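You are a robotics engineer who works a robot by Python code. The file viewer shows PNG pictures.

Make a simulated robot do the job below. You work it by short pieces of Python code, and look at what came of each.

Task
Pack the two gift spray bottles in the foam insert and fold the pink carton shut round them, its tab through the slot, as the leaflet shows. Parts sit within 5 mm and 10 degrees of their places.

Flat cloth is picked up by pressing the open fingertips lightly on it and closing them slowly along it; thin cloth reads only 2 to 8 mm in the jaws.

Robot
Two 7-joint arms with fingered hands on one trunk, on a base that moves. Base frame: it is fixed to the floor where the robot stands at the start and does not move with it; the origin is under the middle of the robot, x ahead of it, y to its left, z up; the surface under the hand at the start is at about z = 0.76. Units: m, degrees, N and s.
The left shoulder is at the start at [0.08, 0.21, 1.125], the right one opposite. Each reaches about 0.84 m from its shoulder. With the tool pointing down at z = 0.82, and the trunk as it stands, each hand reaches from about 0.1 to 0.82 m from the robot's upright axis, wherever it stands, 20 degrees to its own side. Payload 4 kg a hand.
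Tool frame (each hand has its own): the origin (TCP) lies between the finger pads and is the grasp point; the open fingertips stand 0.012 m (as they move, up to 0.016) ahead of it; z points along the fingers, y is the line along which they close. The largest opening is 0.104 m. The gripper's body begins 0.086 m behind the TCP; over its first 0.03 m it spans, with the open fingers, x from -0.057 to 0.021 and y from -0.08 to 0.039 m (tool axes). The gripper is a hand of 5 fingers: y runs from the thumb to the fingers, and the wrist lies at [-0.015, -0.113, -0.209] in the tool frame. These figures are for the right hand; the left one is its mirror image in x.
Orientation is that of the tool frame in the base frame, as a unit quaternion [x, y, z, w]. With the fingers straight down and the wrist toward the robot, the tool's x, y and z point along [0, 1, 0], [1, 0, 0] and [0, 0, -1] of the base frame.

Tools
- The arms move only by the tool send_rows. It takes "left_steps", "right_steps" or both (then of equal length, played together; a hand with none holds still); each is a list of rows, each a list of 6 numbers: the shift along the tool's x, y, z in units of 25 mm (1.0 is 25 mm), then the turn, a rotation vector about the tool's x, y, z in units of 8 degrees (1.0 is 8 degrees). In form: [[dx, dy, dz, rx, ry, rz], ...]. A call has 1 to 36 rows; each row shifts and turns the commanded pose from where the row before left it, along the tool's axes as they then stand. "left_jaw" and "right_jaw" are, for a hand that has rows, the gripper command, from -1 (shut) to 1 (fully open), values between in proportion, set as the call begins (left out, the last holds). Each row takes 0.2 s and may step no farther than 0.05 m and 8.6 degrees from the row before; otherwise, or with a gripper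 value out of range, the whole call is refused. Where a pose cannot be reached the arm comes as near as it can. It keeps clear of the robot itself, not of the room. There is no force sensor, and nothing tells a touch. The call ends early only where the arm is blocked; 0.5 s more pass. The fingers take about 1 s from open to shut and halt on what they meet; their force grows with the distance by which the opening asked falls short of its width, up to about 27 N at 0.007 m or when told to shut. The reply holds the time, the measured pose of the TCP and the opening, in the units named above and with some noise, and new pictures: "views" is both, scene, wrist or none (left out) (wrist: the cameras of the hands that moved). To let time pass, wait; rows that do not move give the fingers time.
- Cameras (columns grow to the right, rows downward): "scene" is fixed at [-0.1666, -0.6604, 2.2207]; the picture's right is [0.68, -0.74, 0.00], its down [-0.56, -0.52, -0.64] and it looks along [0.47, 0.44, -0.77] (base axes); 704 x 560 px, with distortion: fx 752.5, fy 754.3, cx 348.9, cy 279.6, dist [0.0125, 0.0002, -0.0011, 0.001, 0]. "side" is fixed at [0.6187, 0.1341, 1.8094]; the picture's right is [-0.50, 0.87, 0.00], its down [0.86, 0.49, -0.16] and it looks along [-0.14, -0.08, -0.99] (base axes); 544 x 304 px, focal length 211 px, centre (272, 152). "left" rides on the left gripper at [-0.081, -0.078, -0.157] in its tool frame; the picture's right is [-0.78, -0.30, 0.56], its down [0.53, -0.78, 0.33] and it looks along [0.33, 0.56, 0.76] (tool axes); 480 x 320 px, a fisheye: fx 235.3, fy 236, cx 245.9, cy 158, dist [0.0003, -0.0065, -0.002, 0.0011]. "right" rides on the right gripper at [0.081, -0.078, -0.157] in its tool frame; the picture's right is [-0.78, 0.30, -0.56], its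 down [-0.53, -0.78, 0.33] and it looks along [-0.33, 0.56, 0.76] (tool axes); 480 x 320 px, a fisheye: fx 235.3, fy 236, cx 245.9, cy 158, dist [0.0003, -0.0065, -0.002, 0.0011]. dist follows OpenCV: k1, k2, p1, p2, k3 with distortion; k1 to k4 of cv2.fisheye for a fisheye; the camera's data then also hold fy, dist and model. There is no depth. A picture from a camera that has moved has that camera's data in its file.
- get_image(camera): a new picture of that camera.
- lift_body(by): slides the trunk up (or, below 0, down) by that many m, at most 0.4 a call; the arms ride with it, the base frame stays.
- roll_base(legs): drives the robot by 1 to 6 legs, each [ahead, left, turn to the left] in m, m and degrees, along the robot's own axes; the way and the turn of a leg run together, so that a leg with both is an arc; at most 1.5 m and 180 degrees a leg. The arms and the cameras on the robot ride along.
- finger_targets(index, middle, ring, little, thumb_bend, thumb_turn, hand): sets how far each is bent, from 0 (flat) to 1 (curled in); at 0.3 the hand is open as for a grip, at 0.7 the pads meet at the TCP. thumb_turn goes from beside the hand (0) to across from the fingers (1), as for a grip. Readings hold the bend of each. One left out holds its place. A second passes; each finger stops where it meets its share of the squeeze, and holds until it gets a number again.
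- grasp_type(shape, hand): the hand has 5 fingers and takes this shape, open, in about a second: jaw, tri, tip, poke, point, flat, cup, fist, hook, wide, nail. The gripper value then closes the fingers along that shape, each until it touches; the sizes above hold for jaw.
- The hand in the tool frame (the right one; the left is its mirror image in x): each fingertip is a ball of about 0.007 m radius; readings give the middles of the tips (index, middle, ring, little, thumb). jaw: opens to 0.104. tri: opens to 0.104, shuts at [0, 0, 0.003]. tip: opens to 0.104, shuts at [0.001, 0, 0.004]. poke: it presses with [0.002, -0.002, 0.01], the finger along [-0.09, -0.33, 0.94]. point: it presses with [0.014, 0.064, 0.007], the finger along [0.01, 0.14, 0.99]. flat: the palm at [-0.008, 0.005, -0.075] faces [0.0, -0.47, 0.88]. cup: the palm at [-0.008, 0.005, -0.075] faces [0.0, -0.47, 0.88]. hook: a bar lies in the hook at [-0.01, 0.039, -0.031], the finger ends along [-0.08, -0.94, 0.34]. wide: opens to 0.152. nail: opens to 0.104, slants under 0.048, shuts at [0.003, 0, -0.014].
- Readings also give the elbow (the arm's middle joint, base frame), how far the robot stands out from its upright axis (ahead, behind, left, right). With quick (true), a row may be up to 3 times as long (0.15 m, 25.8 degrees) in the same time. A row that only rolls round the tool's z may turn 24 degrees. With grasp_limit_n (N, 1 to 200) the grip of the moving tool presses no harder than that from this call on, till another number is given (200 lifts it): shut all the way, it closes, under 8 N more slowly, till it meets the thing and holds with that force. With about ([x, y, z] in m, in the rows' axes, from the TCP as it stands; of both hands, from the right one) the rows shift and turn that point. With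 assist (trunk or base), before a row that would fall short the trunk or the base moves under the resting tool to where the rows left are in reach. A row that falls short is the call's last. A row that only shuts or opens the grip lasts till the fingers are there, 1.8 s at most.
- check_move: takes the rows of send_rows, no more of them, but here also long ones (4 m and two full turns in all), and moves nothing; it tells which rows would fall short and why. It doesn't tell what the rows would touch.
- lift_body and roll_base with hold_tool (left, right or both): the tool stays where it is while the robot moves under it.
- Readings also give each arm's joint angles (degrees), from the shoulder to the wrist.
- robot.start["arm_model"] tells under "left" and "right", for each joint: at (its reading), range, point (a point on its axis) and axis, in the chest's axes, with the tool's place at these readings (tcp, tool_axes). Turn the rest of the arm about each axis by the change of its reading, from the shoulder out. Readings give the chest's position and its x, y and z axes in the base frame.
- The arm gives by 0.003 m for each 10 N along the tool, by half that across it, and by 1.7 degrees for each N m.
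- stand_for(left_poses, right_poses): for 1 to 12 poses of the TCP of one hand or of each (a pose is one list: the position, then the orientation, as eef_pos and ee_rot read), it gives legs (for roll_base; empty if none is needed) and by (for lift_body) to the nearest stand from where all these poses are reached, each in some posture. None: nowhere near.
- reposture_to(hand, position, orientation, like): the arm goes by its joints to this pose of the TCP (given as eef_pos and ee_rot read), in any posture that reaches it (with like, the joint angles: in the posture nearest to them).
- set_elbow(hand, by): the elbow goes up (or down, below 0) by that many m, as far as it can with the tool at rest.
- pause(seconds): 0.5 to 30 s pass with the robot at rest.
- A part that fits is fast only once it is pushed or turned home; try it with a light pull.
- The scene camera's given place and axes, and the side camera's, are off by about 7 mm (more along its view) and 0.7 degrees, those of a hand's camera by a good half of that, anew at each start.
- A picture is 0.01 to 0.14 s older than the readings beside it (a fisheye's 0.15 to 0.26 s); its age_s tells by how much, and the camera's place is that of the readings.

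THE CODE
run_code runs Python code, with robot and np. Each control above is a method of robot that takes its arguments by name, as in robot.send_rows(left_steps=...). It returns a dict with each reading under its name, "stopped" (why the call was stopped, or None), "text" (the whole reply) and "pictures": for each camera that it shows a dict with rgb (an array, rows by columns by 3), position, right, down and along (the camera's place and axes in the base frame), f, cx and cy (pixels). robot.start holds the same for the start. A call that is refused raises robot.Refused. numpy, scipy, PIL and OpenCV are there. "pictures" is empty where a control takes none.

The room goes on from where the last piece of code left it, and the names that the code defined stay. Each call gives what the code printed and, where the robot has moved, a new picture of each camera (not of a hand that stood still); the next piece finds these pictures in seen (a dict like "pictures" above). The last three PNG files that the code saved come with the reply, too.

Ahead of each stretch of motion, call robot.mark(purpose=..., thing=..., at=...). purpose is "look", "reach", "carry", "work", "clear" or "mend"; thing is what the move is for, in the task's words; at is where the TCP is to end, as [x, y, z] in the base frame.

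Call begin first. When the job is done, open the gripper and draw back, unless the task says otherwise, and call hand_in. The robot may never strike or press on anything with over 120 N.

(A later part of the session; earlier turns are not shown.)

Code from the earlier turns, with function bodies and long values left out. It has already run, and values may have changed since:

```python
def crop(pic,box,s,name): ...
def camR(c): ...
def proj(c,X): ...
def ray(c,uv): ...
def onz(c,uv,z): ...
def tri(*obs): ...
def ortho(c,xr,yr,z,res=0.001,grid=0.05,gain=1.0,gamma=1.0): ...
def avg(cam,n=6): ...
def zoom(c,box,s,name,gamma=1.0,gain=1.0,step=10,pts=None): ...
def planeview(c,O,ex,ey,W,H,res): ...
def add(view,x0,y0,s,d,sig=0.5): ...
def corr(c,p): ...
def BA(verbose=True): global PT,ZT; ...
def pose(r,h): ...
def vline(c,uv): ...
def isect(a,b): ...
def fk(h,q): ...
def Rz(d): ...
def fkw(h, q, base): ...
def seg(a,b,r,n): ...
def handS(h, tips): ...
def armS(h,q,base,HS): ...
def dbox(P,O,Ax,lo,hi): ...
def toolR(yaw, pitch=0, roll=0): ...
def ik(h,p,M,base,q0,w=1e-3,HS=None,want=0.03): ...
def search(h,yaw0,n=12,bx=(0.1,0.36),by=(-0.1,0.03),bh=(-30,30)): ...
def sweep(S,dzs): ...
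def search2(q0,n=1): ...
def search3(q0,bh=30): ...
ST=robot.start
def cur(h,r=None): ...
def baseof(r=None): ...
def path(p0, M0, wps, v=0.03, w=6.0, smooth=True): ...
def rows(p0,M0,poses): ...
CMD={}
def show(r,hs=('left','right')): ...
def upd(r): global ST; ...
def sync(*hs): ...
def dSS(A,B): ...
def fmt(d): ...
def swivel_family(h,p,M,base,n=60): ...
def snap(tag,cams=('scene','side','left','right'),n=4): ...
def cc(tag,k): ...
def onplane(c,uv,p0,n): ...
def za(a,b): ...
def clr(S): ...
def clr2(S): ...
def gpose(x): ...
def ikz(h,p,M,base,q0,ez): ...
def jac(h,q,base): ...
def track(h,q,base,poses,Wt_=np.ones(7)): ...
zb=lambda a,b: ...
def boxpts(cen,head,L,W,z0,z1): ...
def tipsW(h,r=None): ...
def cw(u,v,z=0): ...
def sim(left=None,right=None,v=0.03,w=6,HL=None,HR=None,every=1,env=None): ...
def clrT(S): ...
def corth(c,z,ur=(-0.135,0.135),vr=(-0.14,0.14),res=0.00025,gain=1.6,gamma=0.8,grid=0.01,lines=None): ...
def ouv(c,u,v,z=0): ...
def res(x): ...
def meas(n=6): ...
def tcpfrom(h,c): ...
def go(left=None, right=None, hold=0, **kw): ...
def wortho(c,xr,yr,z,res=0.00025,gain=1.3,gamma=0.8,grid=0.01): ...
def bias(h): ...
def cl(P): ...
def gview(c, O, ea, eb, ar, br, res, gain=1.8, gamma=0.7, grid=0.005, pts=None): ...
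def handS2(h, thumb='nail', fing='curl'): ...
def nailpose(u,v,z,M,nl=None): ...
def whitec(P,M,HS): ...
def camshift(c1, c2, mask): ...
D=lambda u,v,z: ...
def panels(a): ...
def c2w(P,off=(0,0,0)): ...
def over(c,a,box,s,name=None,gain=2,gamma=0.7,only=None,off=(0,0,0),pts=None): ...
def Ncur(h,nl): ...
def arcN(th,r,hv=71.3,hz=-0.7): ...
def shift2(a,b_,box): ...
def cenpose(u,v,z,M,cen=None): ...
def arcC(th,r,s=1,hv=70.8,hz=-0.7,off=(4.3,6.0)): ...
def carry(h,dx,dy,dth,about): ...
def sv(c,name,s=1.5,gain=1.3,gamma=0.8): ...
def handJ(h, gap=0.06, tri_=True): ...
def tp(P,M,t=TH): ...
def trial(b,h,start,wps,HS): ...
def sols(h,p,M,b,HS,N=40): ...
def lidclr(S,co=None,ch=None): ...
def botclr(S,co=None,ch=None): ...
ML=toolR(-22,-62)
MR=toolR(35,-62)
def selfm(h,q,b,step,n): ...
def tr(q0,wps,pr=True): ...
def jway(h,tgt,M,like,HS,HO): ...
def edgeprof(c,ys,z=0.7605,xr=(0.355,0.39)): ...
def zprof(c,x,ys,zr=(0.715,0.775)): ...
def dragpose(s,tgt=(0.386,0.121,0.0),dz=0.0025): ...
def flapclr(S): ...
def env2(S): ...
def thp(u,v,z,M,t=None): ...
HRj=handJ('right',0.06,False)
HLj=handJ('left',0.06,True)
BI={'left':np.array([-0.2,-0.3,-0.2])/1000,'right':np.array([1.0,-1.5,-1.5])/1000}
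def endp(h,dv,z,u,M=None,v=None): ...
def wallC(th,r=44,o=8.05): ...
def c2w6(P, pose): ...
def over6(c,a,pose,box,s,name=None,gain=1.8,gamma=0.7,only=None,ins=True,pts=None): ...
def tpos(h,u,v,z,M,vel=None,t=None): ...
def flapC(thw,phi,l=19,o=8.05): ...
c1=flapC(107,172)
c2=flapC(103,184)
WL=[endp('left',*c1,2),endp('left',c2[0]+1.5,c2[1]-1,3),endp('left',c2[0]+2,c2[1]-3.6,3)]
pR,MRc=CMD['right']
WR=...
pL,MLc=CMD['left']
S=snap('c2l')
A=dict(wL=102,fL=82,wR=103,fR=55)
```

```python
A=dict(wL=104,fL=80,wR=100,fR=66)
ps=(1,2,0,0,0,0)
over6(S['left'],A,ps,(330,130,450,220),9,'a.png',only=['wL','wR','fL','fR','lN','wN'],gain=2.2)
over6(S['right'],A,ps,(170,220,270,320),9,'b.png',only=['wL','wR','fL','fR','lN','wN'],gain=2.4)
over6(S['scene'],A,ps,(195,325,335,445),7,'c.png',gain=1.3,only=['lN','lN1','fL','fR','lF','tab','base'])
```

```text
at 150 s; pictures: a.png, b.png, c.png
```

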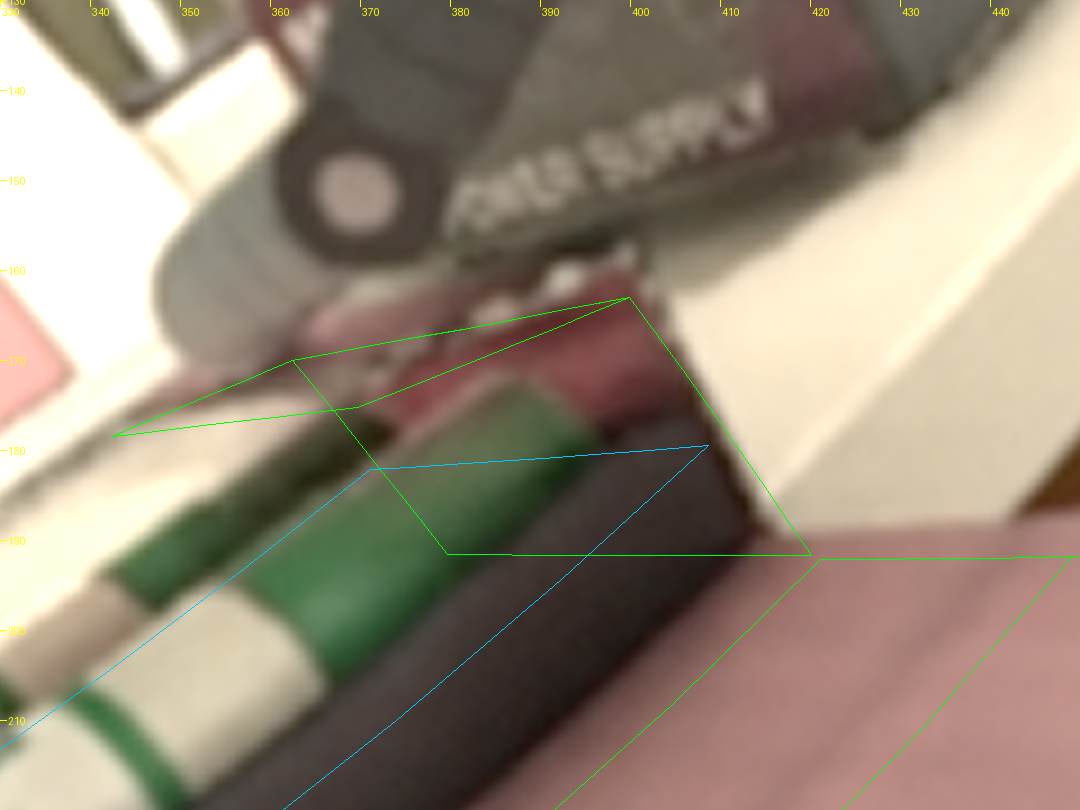

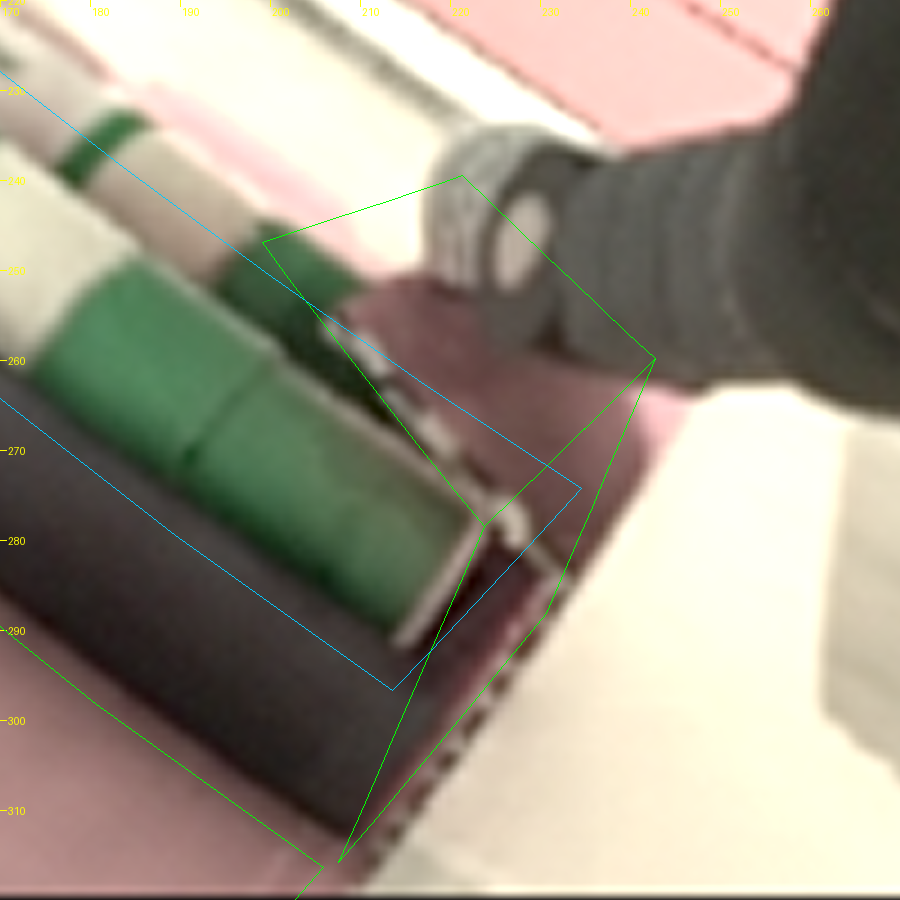

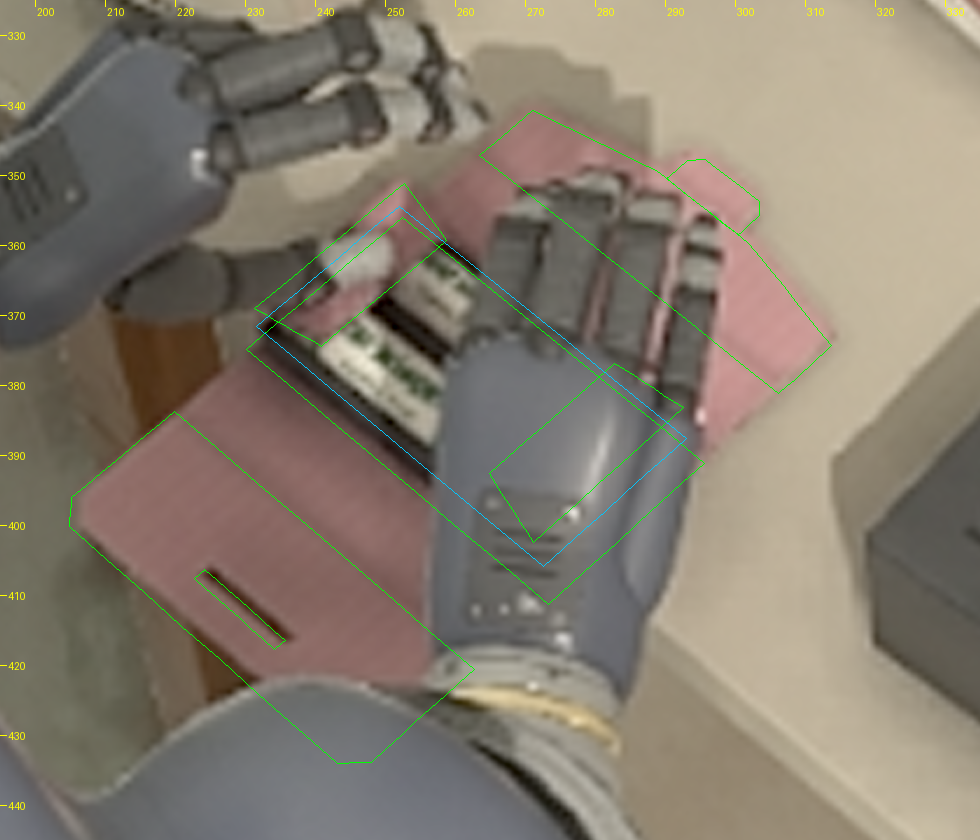

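```python
def T2(pl,pr): 
    X=tri((S['left'],pl),(S['right'],pr)); X=X[0] if isinstance(X,tuple) else X
    return cl(X).round(1),(proj(S['left'],X)-pl).round(1),(proj(S['right'],X)-pr).round(1)
print('floor corner R',T2((415.6,189.4),(208.8,318)))
print('wall top R',T2((400.6,158.8),(233.9,285.6)))
print('flap tip R',T2((372.8,171),(207.8,254.7)))
zoom(S['left'],(235,215,305,315),9,'a.png',gain=2.4,gamma=0.7)
zoom(S['right'],(65,155,165,225),10,'b.png',gain=2.4,gamma=0.7)
```

```text
floor corner R (array([-28.2, -71. ,  -1.1]), array([2.3, 2. ]), array([ 1.7, -3.2]))
wall top R (array([-25.8, -72.2,  27.7]), array([1.3, 1.3]), array([ 1., -2.]))
flap tip R (array([-22. , -46.2,  33.9]), array([1. , 1.1]), array([ 0.8, -1.5]))
at 150 s; pictures: a.png, b.png
```

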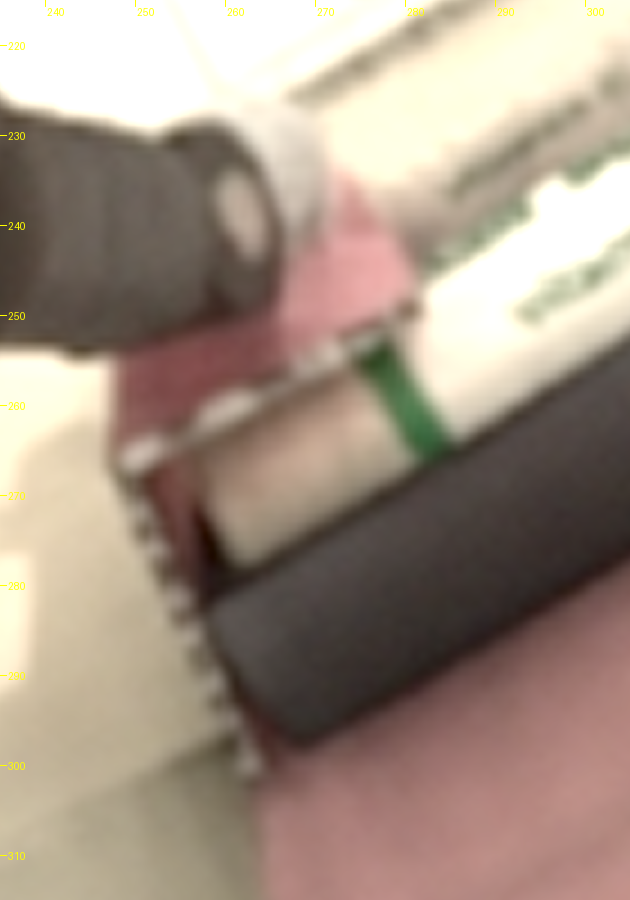

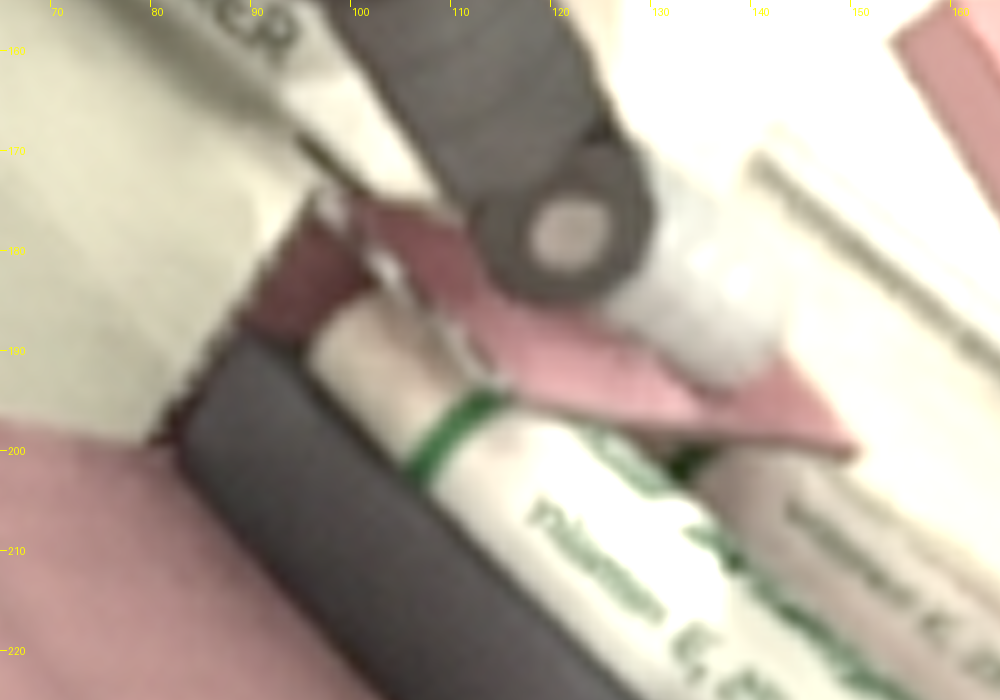

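```python
print('floor corner L',T2((263.5,301.5),(79.8,199.2)))
print('wall top L',T2((248.3,266.3),(96.8,173.8)))
print('flap tip L',T2((281.5,248.8),(115.5,194.2)))
print('insert top near L',T2((259,283),(88.8,189)))
print('insert bottom near L',T2((268.5,297.5),(83,200)))
```

```text
floor corner L (array([-29.3,  72. ,  -0.7]), array([1.5, 1.9]), array([ 1.1, -1.6]))
wall top L (array([-30. ,  66.4,  28.9]), array([1.4, 1.7]), array([ 1. , -1.5]))
flap tip L (array([-24.9,  41.5,  26. ]), array([1.5, 1.8]), array([ 1.1, -1.7]))
insert top near L (array([-29.7,  66.8,  13.8]), array([1.8, 2.2]), array([ 1.3, -1.9]))
insert bottom near L (array([-29.9,  67.3,   1.2]), array([1. , 1.3]), array([ 0.8, -1.1]))
at 150 s; pictures: none, as the robot has not moved
```

```python
pR,MRc=CMD['right']; pL,MLc=CMD['left']
WR=[(pR+[0,0.0065,-0.003],MRc,0.004),(pR+[0.001,0.006,-0.008],MRc,0.005),(pR+[0.002,0.005,-0.0115],MRc,0.004)]
r=go(right=WR,hold=1,quiet=True)
print(ST['right_fingertips'][4],cl(tipsW('right'))[4].round(1))
Sa=snap('c2m',cams=('left','right'),n=2)
pR,MRc=CMD['right']
r=go(right=[(pR+[0,-0.016,0],MRc)],left=[(pL+[0,0.015,0.0003],MLc)],v=0.004,hold=2)
for h in('left','right'): print(h,ST[h+'_fingertips'][4],cl(tipsW(h))[4].round(1))
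S=snap('c2n')
A=dict(wL=73,fL=110,wR=73,fR=110); ps=(2,1,0,0,0,0)
over6(S['left'],A,ps,(220,120,480,320),4,'a.png',only=['wL','wR','fL','fR'],ins=False)
over6(S['right'],A,ps,(60,140,300,320),4.2,'b.png',only=['wL','wR','fL','fR'],ins=False)
over6(Sa['right'],dict(wL=101,fL=85,wR=101,fR=84),ps,(60,140,300,320),4.2,'c.png',only=['wL','wR','fL','fR'],ins=False)
```

```text
right 6 rows; err mm [-0.9 -0.1  1.5] deg [-0.  -0.1 -0.1]
[0.0006, -0.0359, 0.0033] [  3.1 -42.3  34.8]
left 6 rows; err mm [-0.1 -1.3  3. ] deg [-0.1  0.2  0.2]
right 6 rows; err mm [-1.3  0.7  1.4] deg [ 0.2 -0.2 -0.2]
t 153.2 stopped None base [-2.000e-03 -9.000e-03  5.641e+00  1.167e+00]
left [0.4047, 0.1789, 0.8307] [0.71, 0.481, 0.287, 0.426] gap 0.0598 q [22.2, -24.4, 0.5, 96.3, 114.6, -56.6, -118.5] elbow [-0.0701, 0.1416, 0.9039]
right [0.4012, 0.071, 0.8302] [0.397, 0.759, 0.459, 0.239] gap 0.0591 q [-26.9, -19.9, -10.1, 93.5, 14.8, 26.7, -17.7] elbow [-0.0041, -0.2773, 0.8898]
left [0.0005, -0.036, 0.0025] [ 4.3 63.8 35.5]
right [-0.0004, -0.0371, 0.0036] [  3.  -58.3  33.4]
at 153 s; pictures: scene, right, left, side, a.png, b.png, c.png
```

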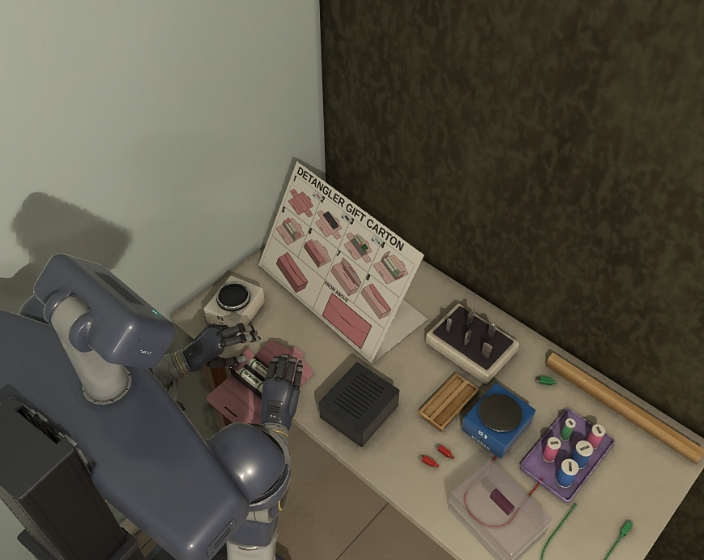

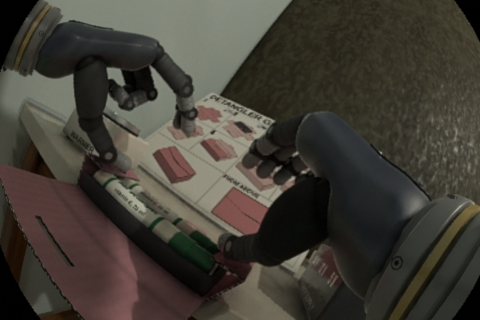

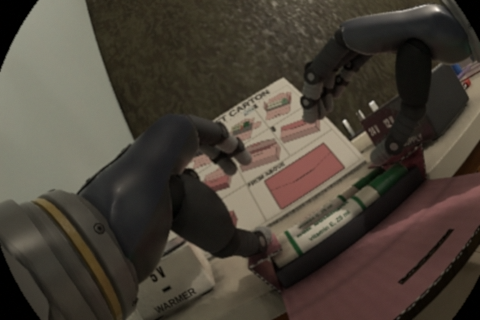

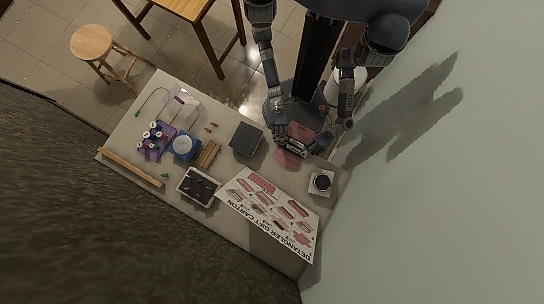

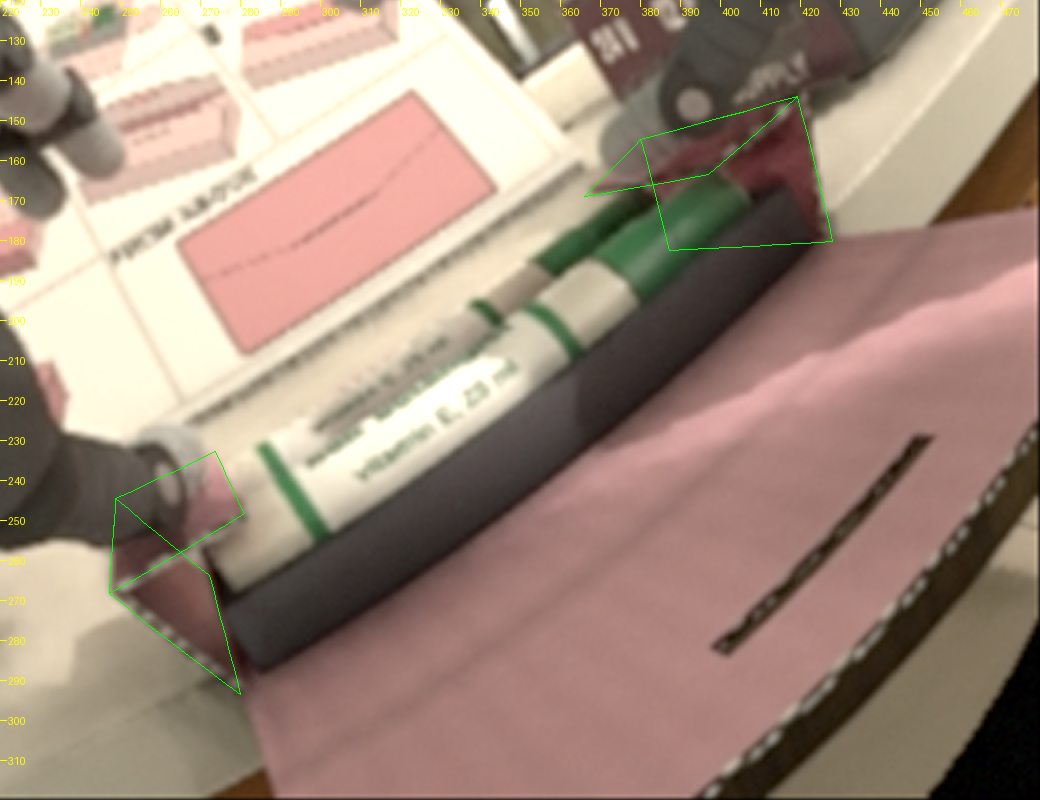

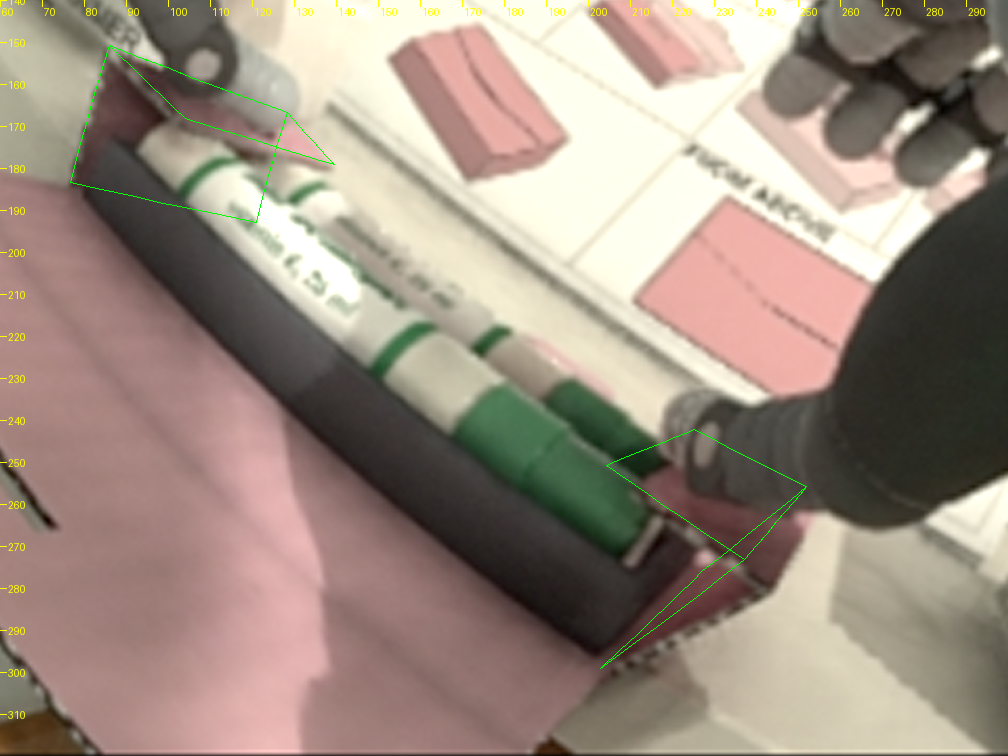

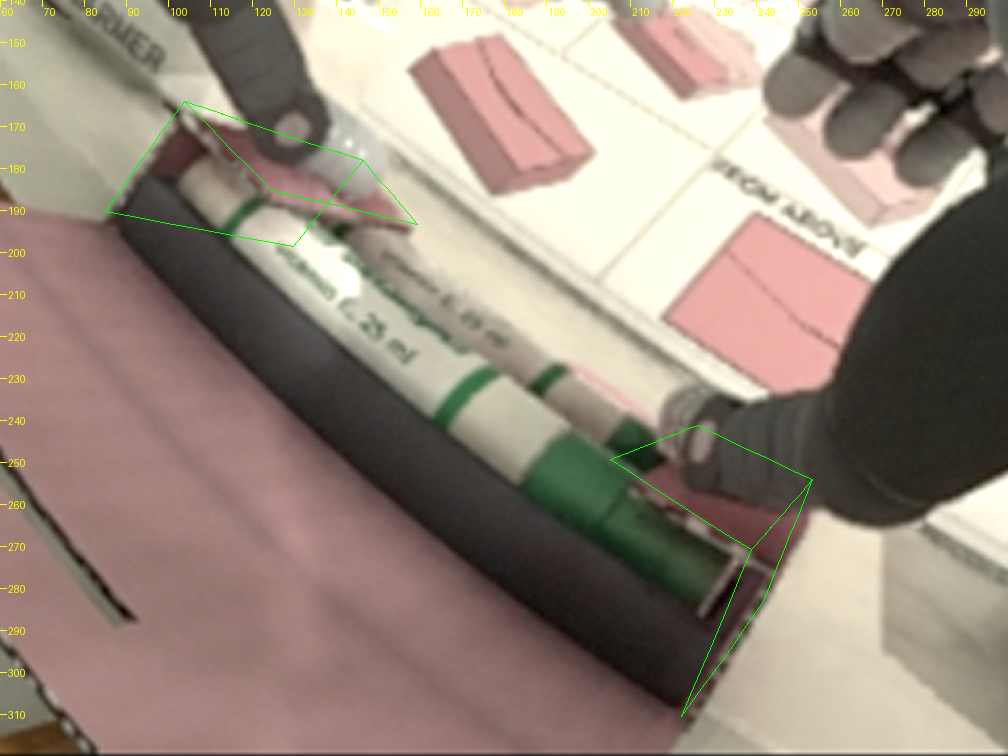

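```python
pR,MRc=CMD['right']; pL,MLc=CMD['left']
WR=[(pR+[0,0.0165,0.0005],MRc,0.006),(pR+[-0.002,0.013,0.008],MRc,0.005),(pR+[-0.012,0.002,0.026],MRc,0.012)]
WL=[(pL+[0,-0.0155,0.0005],MLc,0.006),(pL+[-0.002,-0.012,0.008],MLc,0.005),(pL+[-0.012,0.0,0.026],MLc,0.012)]
r=go(right=WR,left=WL,hold=2)
for h in('left','right'): print(h,ST[h+'_fingertips'][4],cl(tipsW(h))[4].round(1))
S=snap('c2o')
A=dict(wL=87,fL=90,wR=85,fR=90); ps=(2,1,0,0,0,0)
over6(S['left'],A,ps,(220,140,480,320),4,'a.png',only=['wL','wR','fL','fR'],ins=False)
over6(S['right'],A,ps,(60,140,300,320),4.2,'b.png',only=['wL','wR','fL','fR'],ins=False)
```

```text
left 9 rows; err mm [-0.4  0.4 -0.6] deg [-0.1  0.   0.1]
right 9 rows; err mm [-0.9 -2.4 -1.5] deg [-0.  -0.1 -0.4]
t 155.1 stopped None base [-1.000e-03 -8.000e-03  5.641e+00  1.167e+00]
left [0.3924, 0.1806, 0.8531] [0.71, 0.48, 0.288, 0.427] gap 0.0609 q [21.7, -27.4, 2.2, 102.7, 112.7, -56.3, -114.5] elbow [-0.0785, 0.1366, 0.9089]
right [0.3896, 0.0699, 0.8533] [0.398, 0.759, 0.456, 0.24] gap 0.0601 q [-24.4, -22.7, -13.2, 99.6, 16.7, 23.1, -21.6] elbow [-0.0134, -0.28, 0.8994]
left [-0.0004, -0.0382, 0.0023] [-9.3 65.1 56. ]
right [0.0001, -0.037, 0.0024] [ -9.8 -59.7  57.2]
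at 155 s; pictures: scene, right, left, side, a.png, b.png
```

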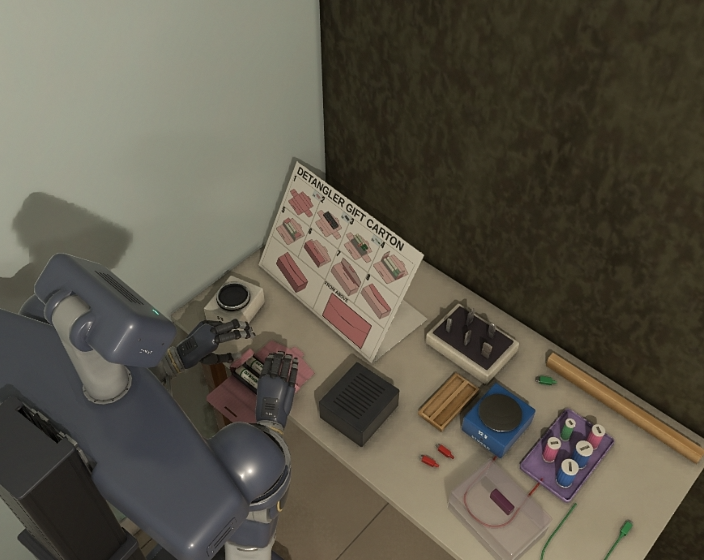

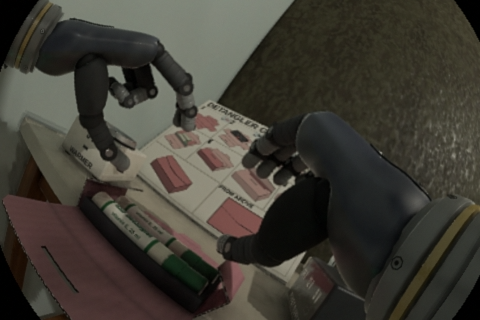

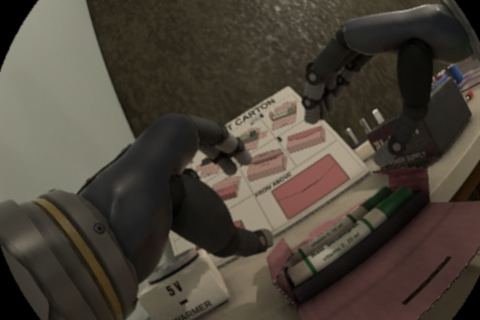

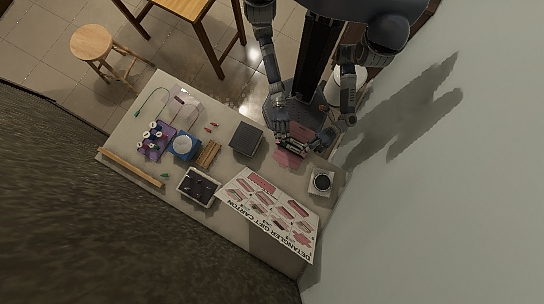

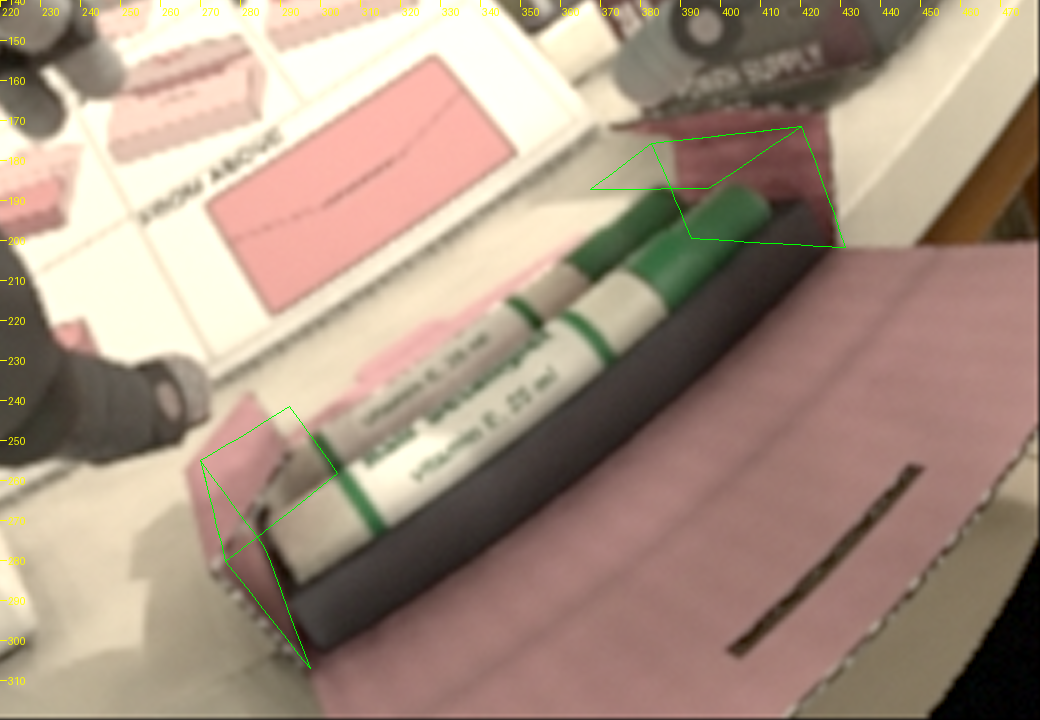

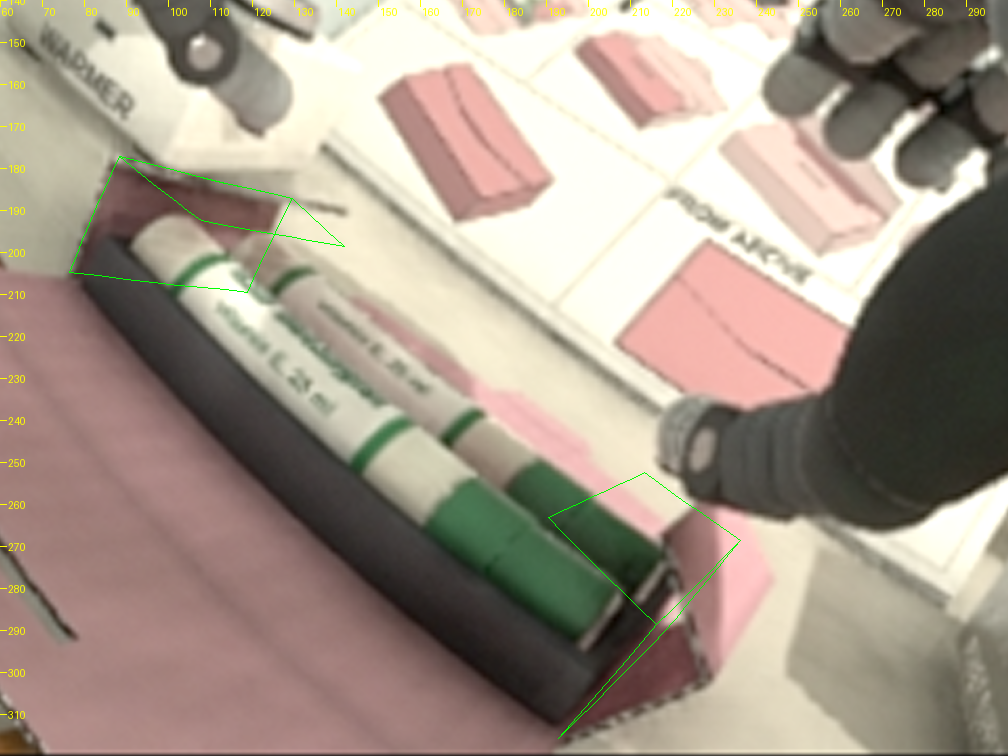

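```python
def ang3(a,b_,c,s):
    w=np.degrees(np.arctan2(b_[2]-a[2],s*(b_[1]-a[1]))); f=np.degrees(np.arctan2(c[2]-b_[2],s*(c[1]-b_[1]))); return round(w,1),round(f%360-w,1)
a_=T2((296.5,305.5),(77,206)); b_=T2((271.8,279.8),(86.5,179)); c_=T2((292,253.5),(107,182.5)); print(a_,b_,c_,ang3(a_[0],b_[0],c_[0],1))
a_=T2((428.5,201),(193.5,316.5)); b_=T2((426.5,168.5),(228.8,302.5)); c_=T2((406,167),(218.5,268.5)); print(a_,b_,c_,ang3(a_[0],b_[0],c_[0],-1))
A=dict(wL=81,fL=80,wR=69,fR=82); ps=(2,1,0,0,0,0)
over6(S['left'],A,ps,(220,140,480,320),4,'a.png',only=['wL','wR','fL','fR'],ins=False)
over6(S['right'],A,ps,(60,140,300,320),4.2,'b.png',only=['wL','wR','fL','fR'],ins=False)
```

```text
(array([-29.4,  72.4,  -1.1]), array([0.7, 1.1]), array([ 0.7, -0.8])) (array([-28.9,  76.8,  28. ]), array([1.8, 2.5]), array([ 1.6, -1.9])) (array([-26.2,  53.7,  38.4]), array([0.8, 1.2]), array([ 0.8, -1. ])) (np.float64(81.4), np.float64(74.4))
(array([-28.1, -71.3,  -1.3]), array([1. , 1.1]), array([ 1. , -1.5])) (array([-26.4, -86. ,  24.1]), array([0.5, 0.6]), array([ 0.6, -0.9])) (array([-24.4, -66.4,  39.7]), array([-0.4, -0.5]), array([-0.4,  0.6])) (np.float64(59.9), np.float64(81.5))
at 155 s; pictures: a.png, b.png
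```

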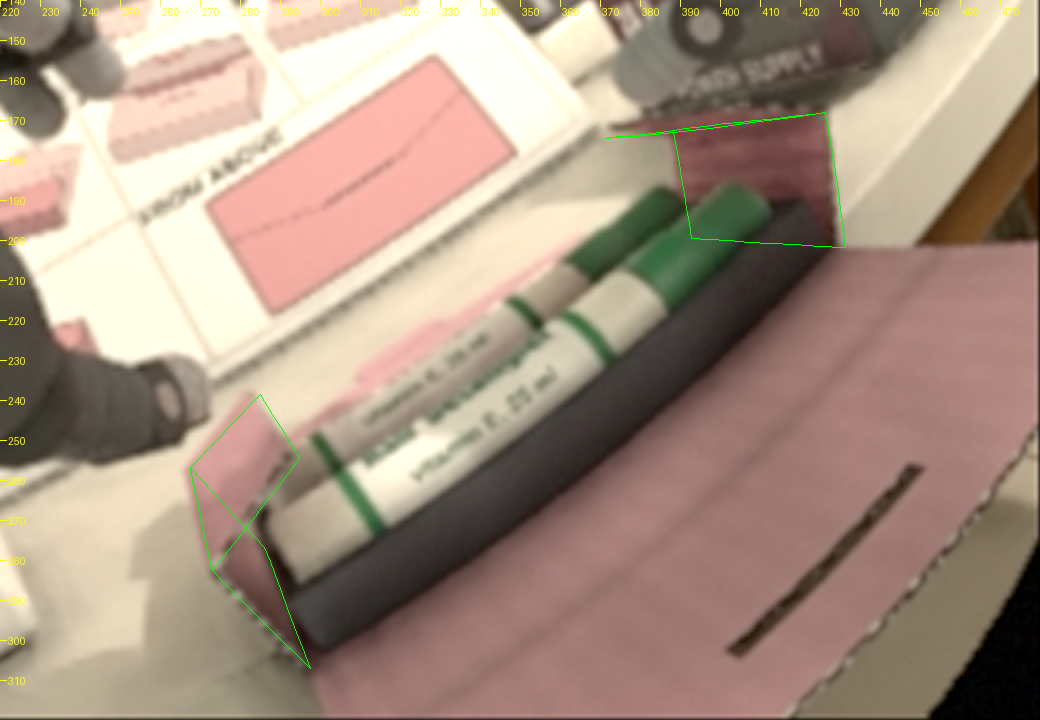

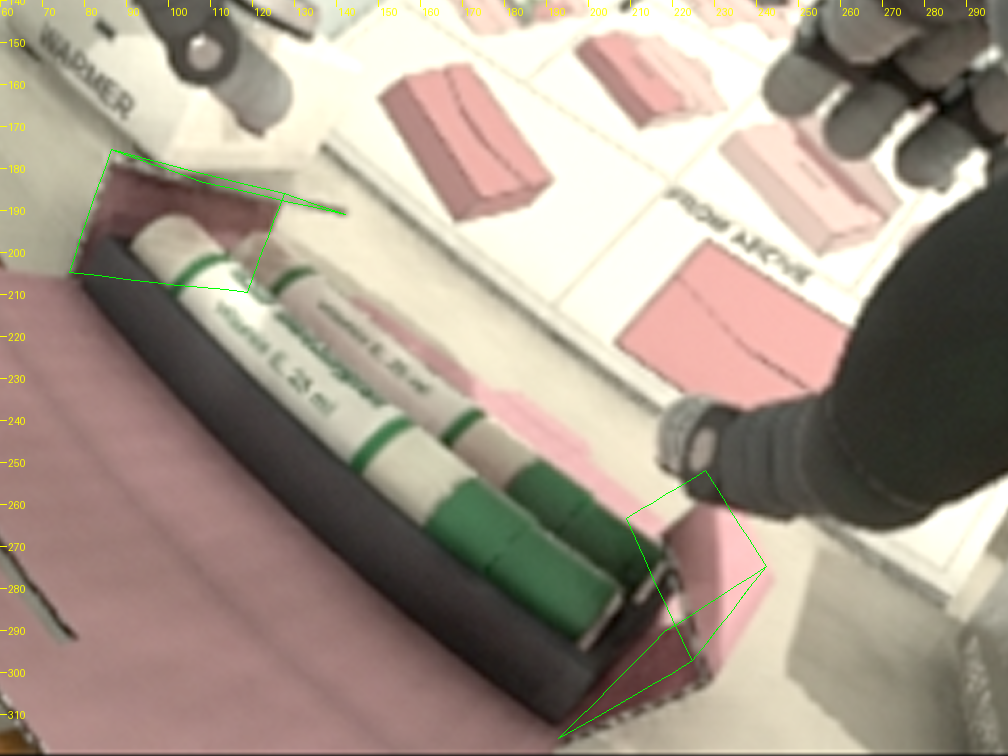

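```python
CO=np.array([0.3888,0.122,0])
BI['left']=np.array([-0.4,-1.0,0.3])/1000; BI['right']=np.array([-0.8,-0.8,-1.0])/1000
WL=[tpos('left',-12,96,44,ML),tpos('left',-8,95,14,ML),tpos('left',-6,81,9.5,ML,0.008)]
WR=[tpos('right',-12,-98,50,MR),tpos('right',-8,-104,22,MR),endp('right',*wallC(60,25),-6,v=0.008)]
WR2=[endp('right',*wallC(t,25),-5,v=0.005) for t in(78,96,108,116)]
sim(left=WL,right=WR+WR2,HL=HLj,HR=HRj,env=env2)
robot.mark(purpose='work',thing='right end wall of the pink carton',at=list(map(float,WR2[-1][0])))
r=go(left=WL,right=WR+WR2,hold=2)
for h in('left','right'): print(h,ST[h+'_fingertips'][4],cl(tipsW(h))[4].round(1))
S=snap('c2p')
A=dict(wL=92,fL=78,wR=113,fR=70); ps=(0,0,0,0,0,0)
over6(S['left'],A,ps,(220,100,480,300),4,'a.png',only=['wL','wR','fL','fR'],ins=False)
over6(S['right'],A,ps,(40,110,280,310),4.2,'b.png',only=['wL','wR','fL','fR'],ins=False)
```

```text
left q [  22.  -22.    5.   90.  115.  -62. -120.] err 0.0 elbow [-0.058  0.146  0.895] {'wy': 0.075, 'white': 0.046, 'table': 0.002, 'lid': 0.006, 'bot': 0.007, 'flap': 0.002}
right q [-30. -21.  -7.  93.  15.  28. -17.] err 0.0 elbow [-0.003 -0.285  0.893] {'power': 0.029, 'table': 0.011, 'lid': 0.018, 'bot': -0.007, 'flap': 0.011}
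12 rows; between arms 0.088 at end 0.088
left 14 rows; err mm [ 0.8 -1.7  1.8] deg [ 0.1 -0.1  0. ]
right 14 rows; err mm [ 0.3 -1.2 -0.7] deg [-0.2 -0.1 -0.5]
t 158.1 stopped None base [-1.000e-03 -8.000e-03  5.641e+00  1.167e+00]
left [0.3985, 0.1975, 0.8082] [0.711, 0.479, 0.289, 0.427] gap 0.0607 q [23.0, -22.4, 4.3, 91.0, 115.2, -62.1, -120.2] elbow [-0.0581, 0.1425, 0.8952]
right [0.3973, 0.062, 0.8228] [0.398, 0.759, 0.455, 0.241] gap 0.0591 q [-29.3, -21.3, -7.7, 93.1, 14.3, 28.2, -16.7] elbow [-0.0055, -0.285, 0.8932]
left [0.0011, -0.0375, 0.003] [-3.7 82.2 11.4]
right [-0.0016, -0.0379, 0.0029] [ -3.1 -70.1  25.7]
at 158 s; pictures: scene, right, left, side, a.png, b.png
```

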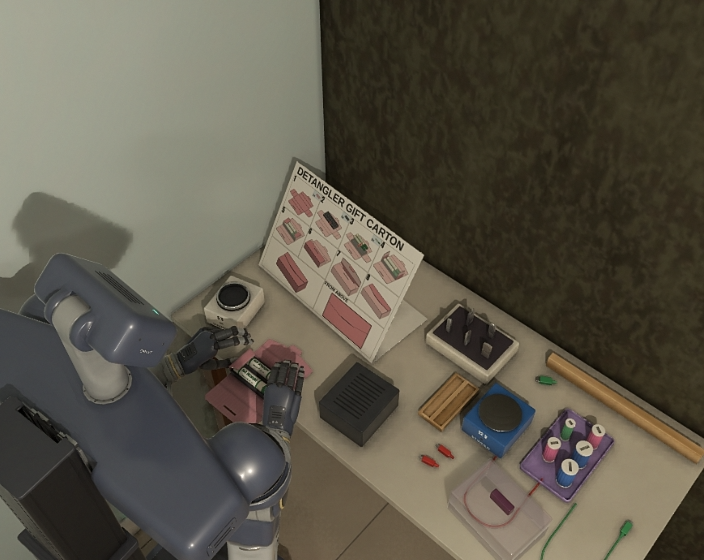

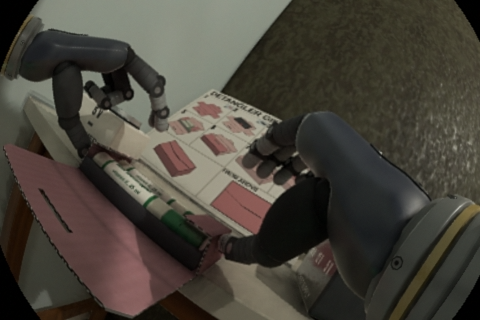

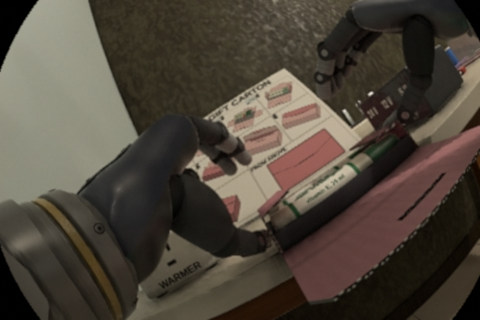

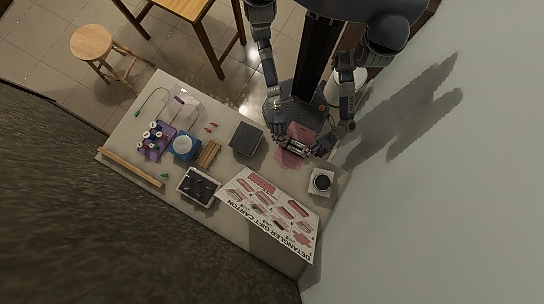

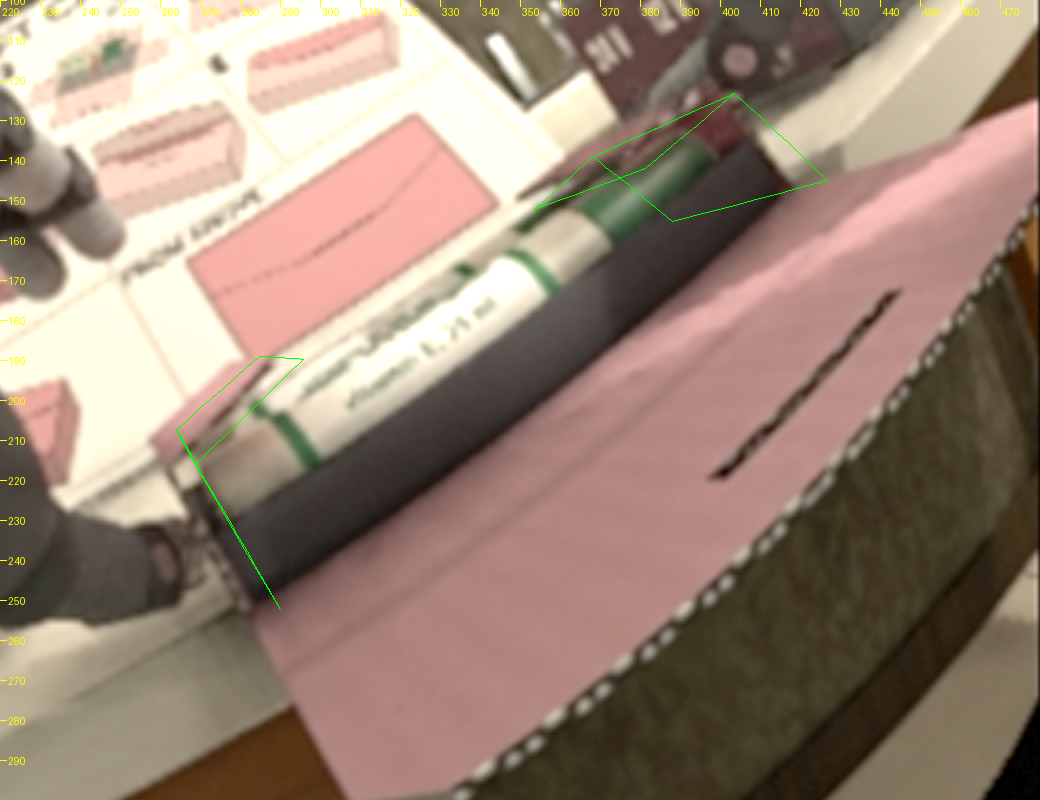

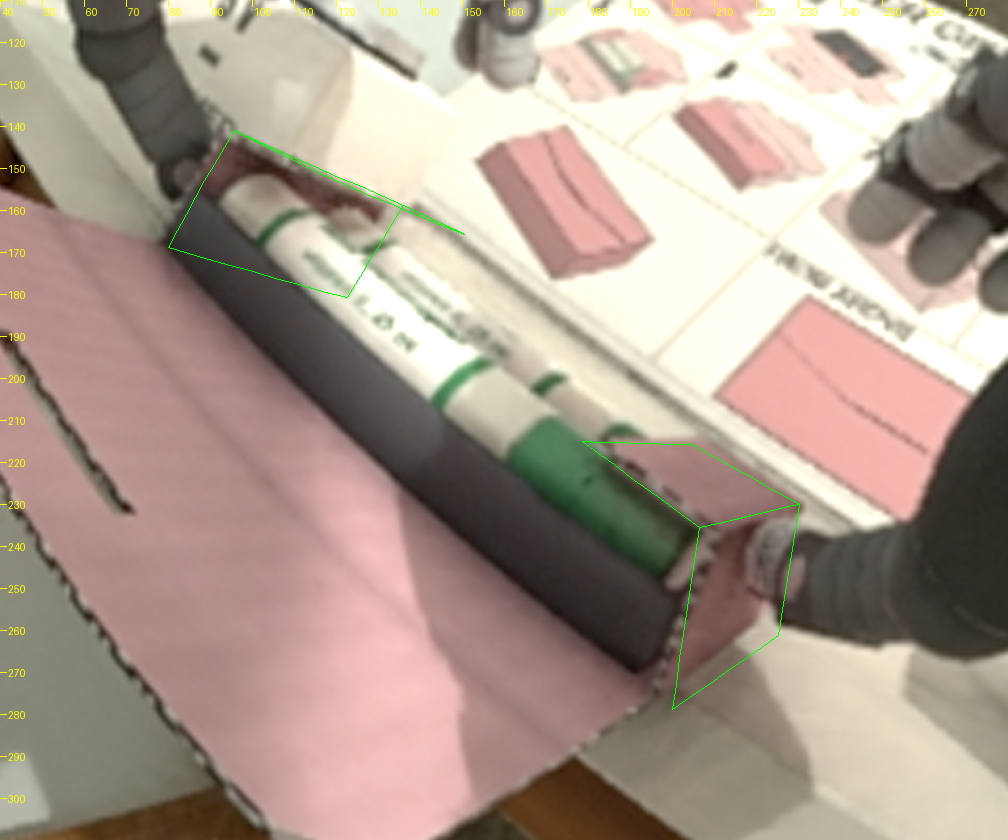

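```python
zoom(S['left'],(340,105,440,175),10,'a.png',gain=2.4,gamma=0.7)
zoom(S['right'],(165,200,245,290),10,'b.png',gain=2.4,gamma=0.7)
a_=T2((281,252),(79.5,166)); b_=T2((262.5,218),(94,141)); c_=T2((287.5,191),(113,151)); print(a_,b_,c_,ang3(a_[0],b_[0],c_[0],1))
a_=T2((419,147),(196,275)); b_=T2((400,122),(209,236.5)); c_=T2((374,140),(183,215.5)); print(a_,b_,c_,ang3(a_[0],b_[0],c_[0],-1))
```

```text
(array([-31.1,  76.2,   1.1]), array([1.1, 1.4]), array([ 0.8, -1.1])) (array([-31.5,  74.4,  28.9]), array([1.1, 1.4]), array([ 0.7, -1.1])) (array([-27.7,  49.6,  34.1]), array([2. , 2.4]), array([ 1.3, -2.2])) (np.float64(93.7), np.float64(74.5))
(array([-28.7, -67.3,  -0.3]), array([1.5, 1.4]), array([ 1.3, -2.2])) (array([-29.7, -61. ,  27.8]), array([1.1, 1.2]), array([ 1. , -1.8])) (array([-20.5, -34.2,  27.5]), array([1.7, 1.8]), array([ 1.4, -2.4])) (np.float64(102.6), np.float64(78.0))
at 158 s; pictures: a.png, b.png
```

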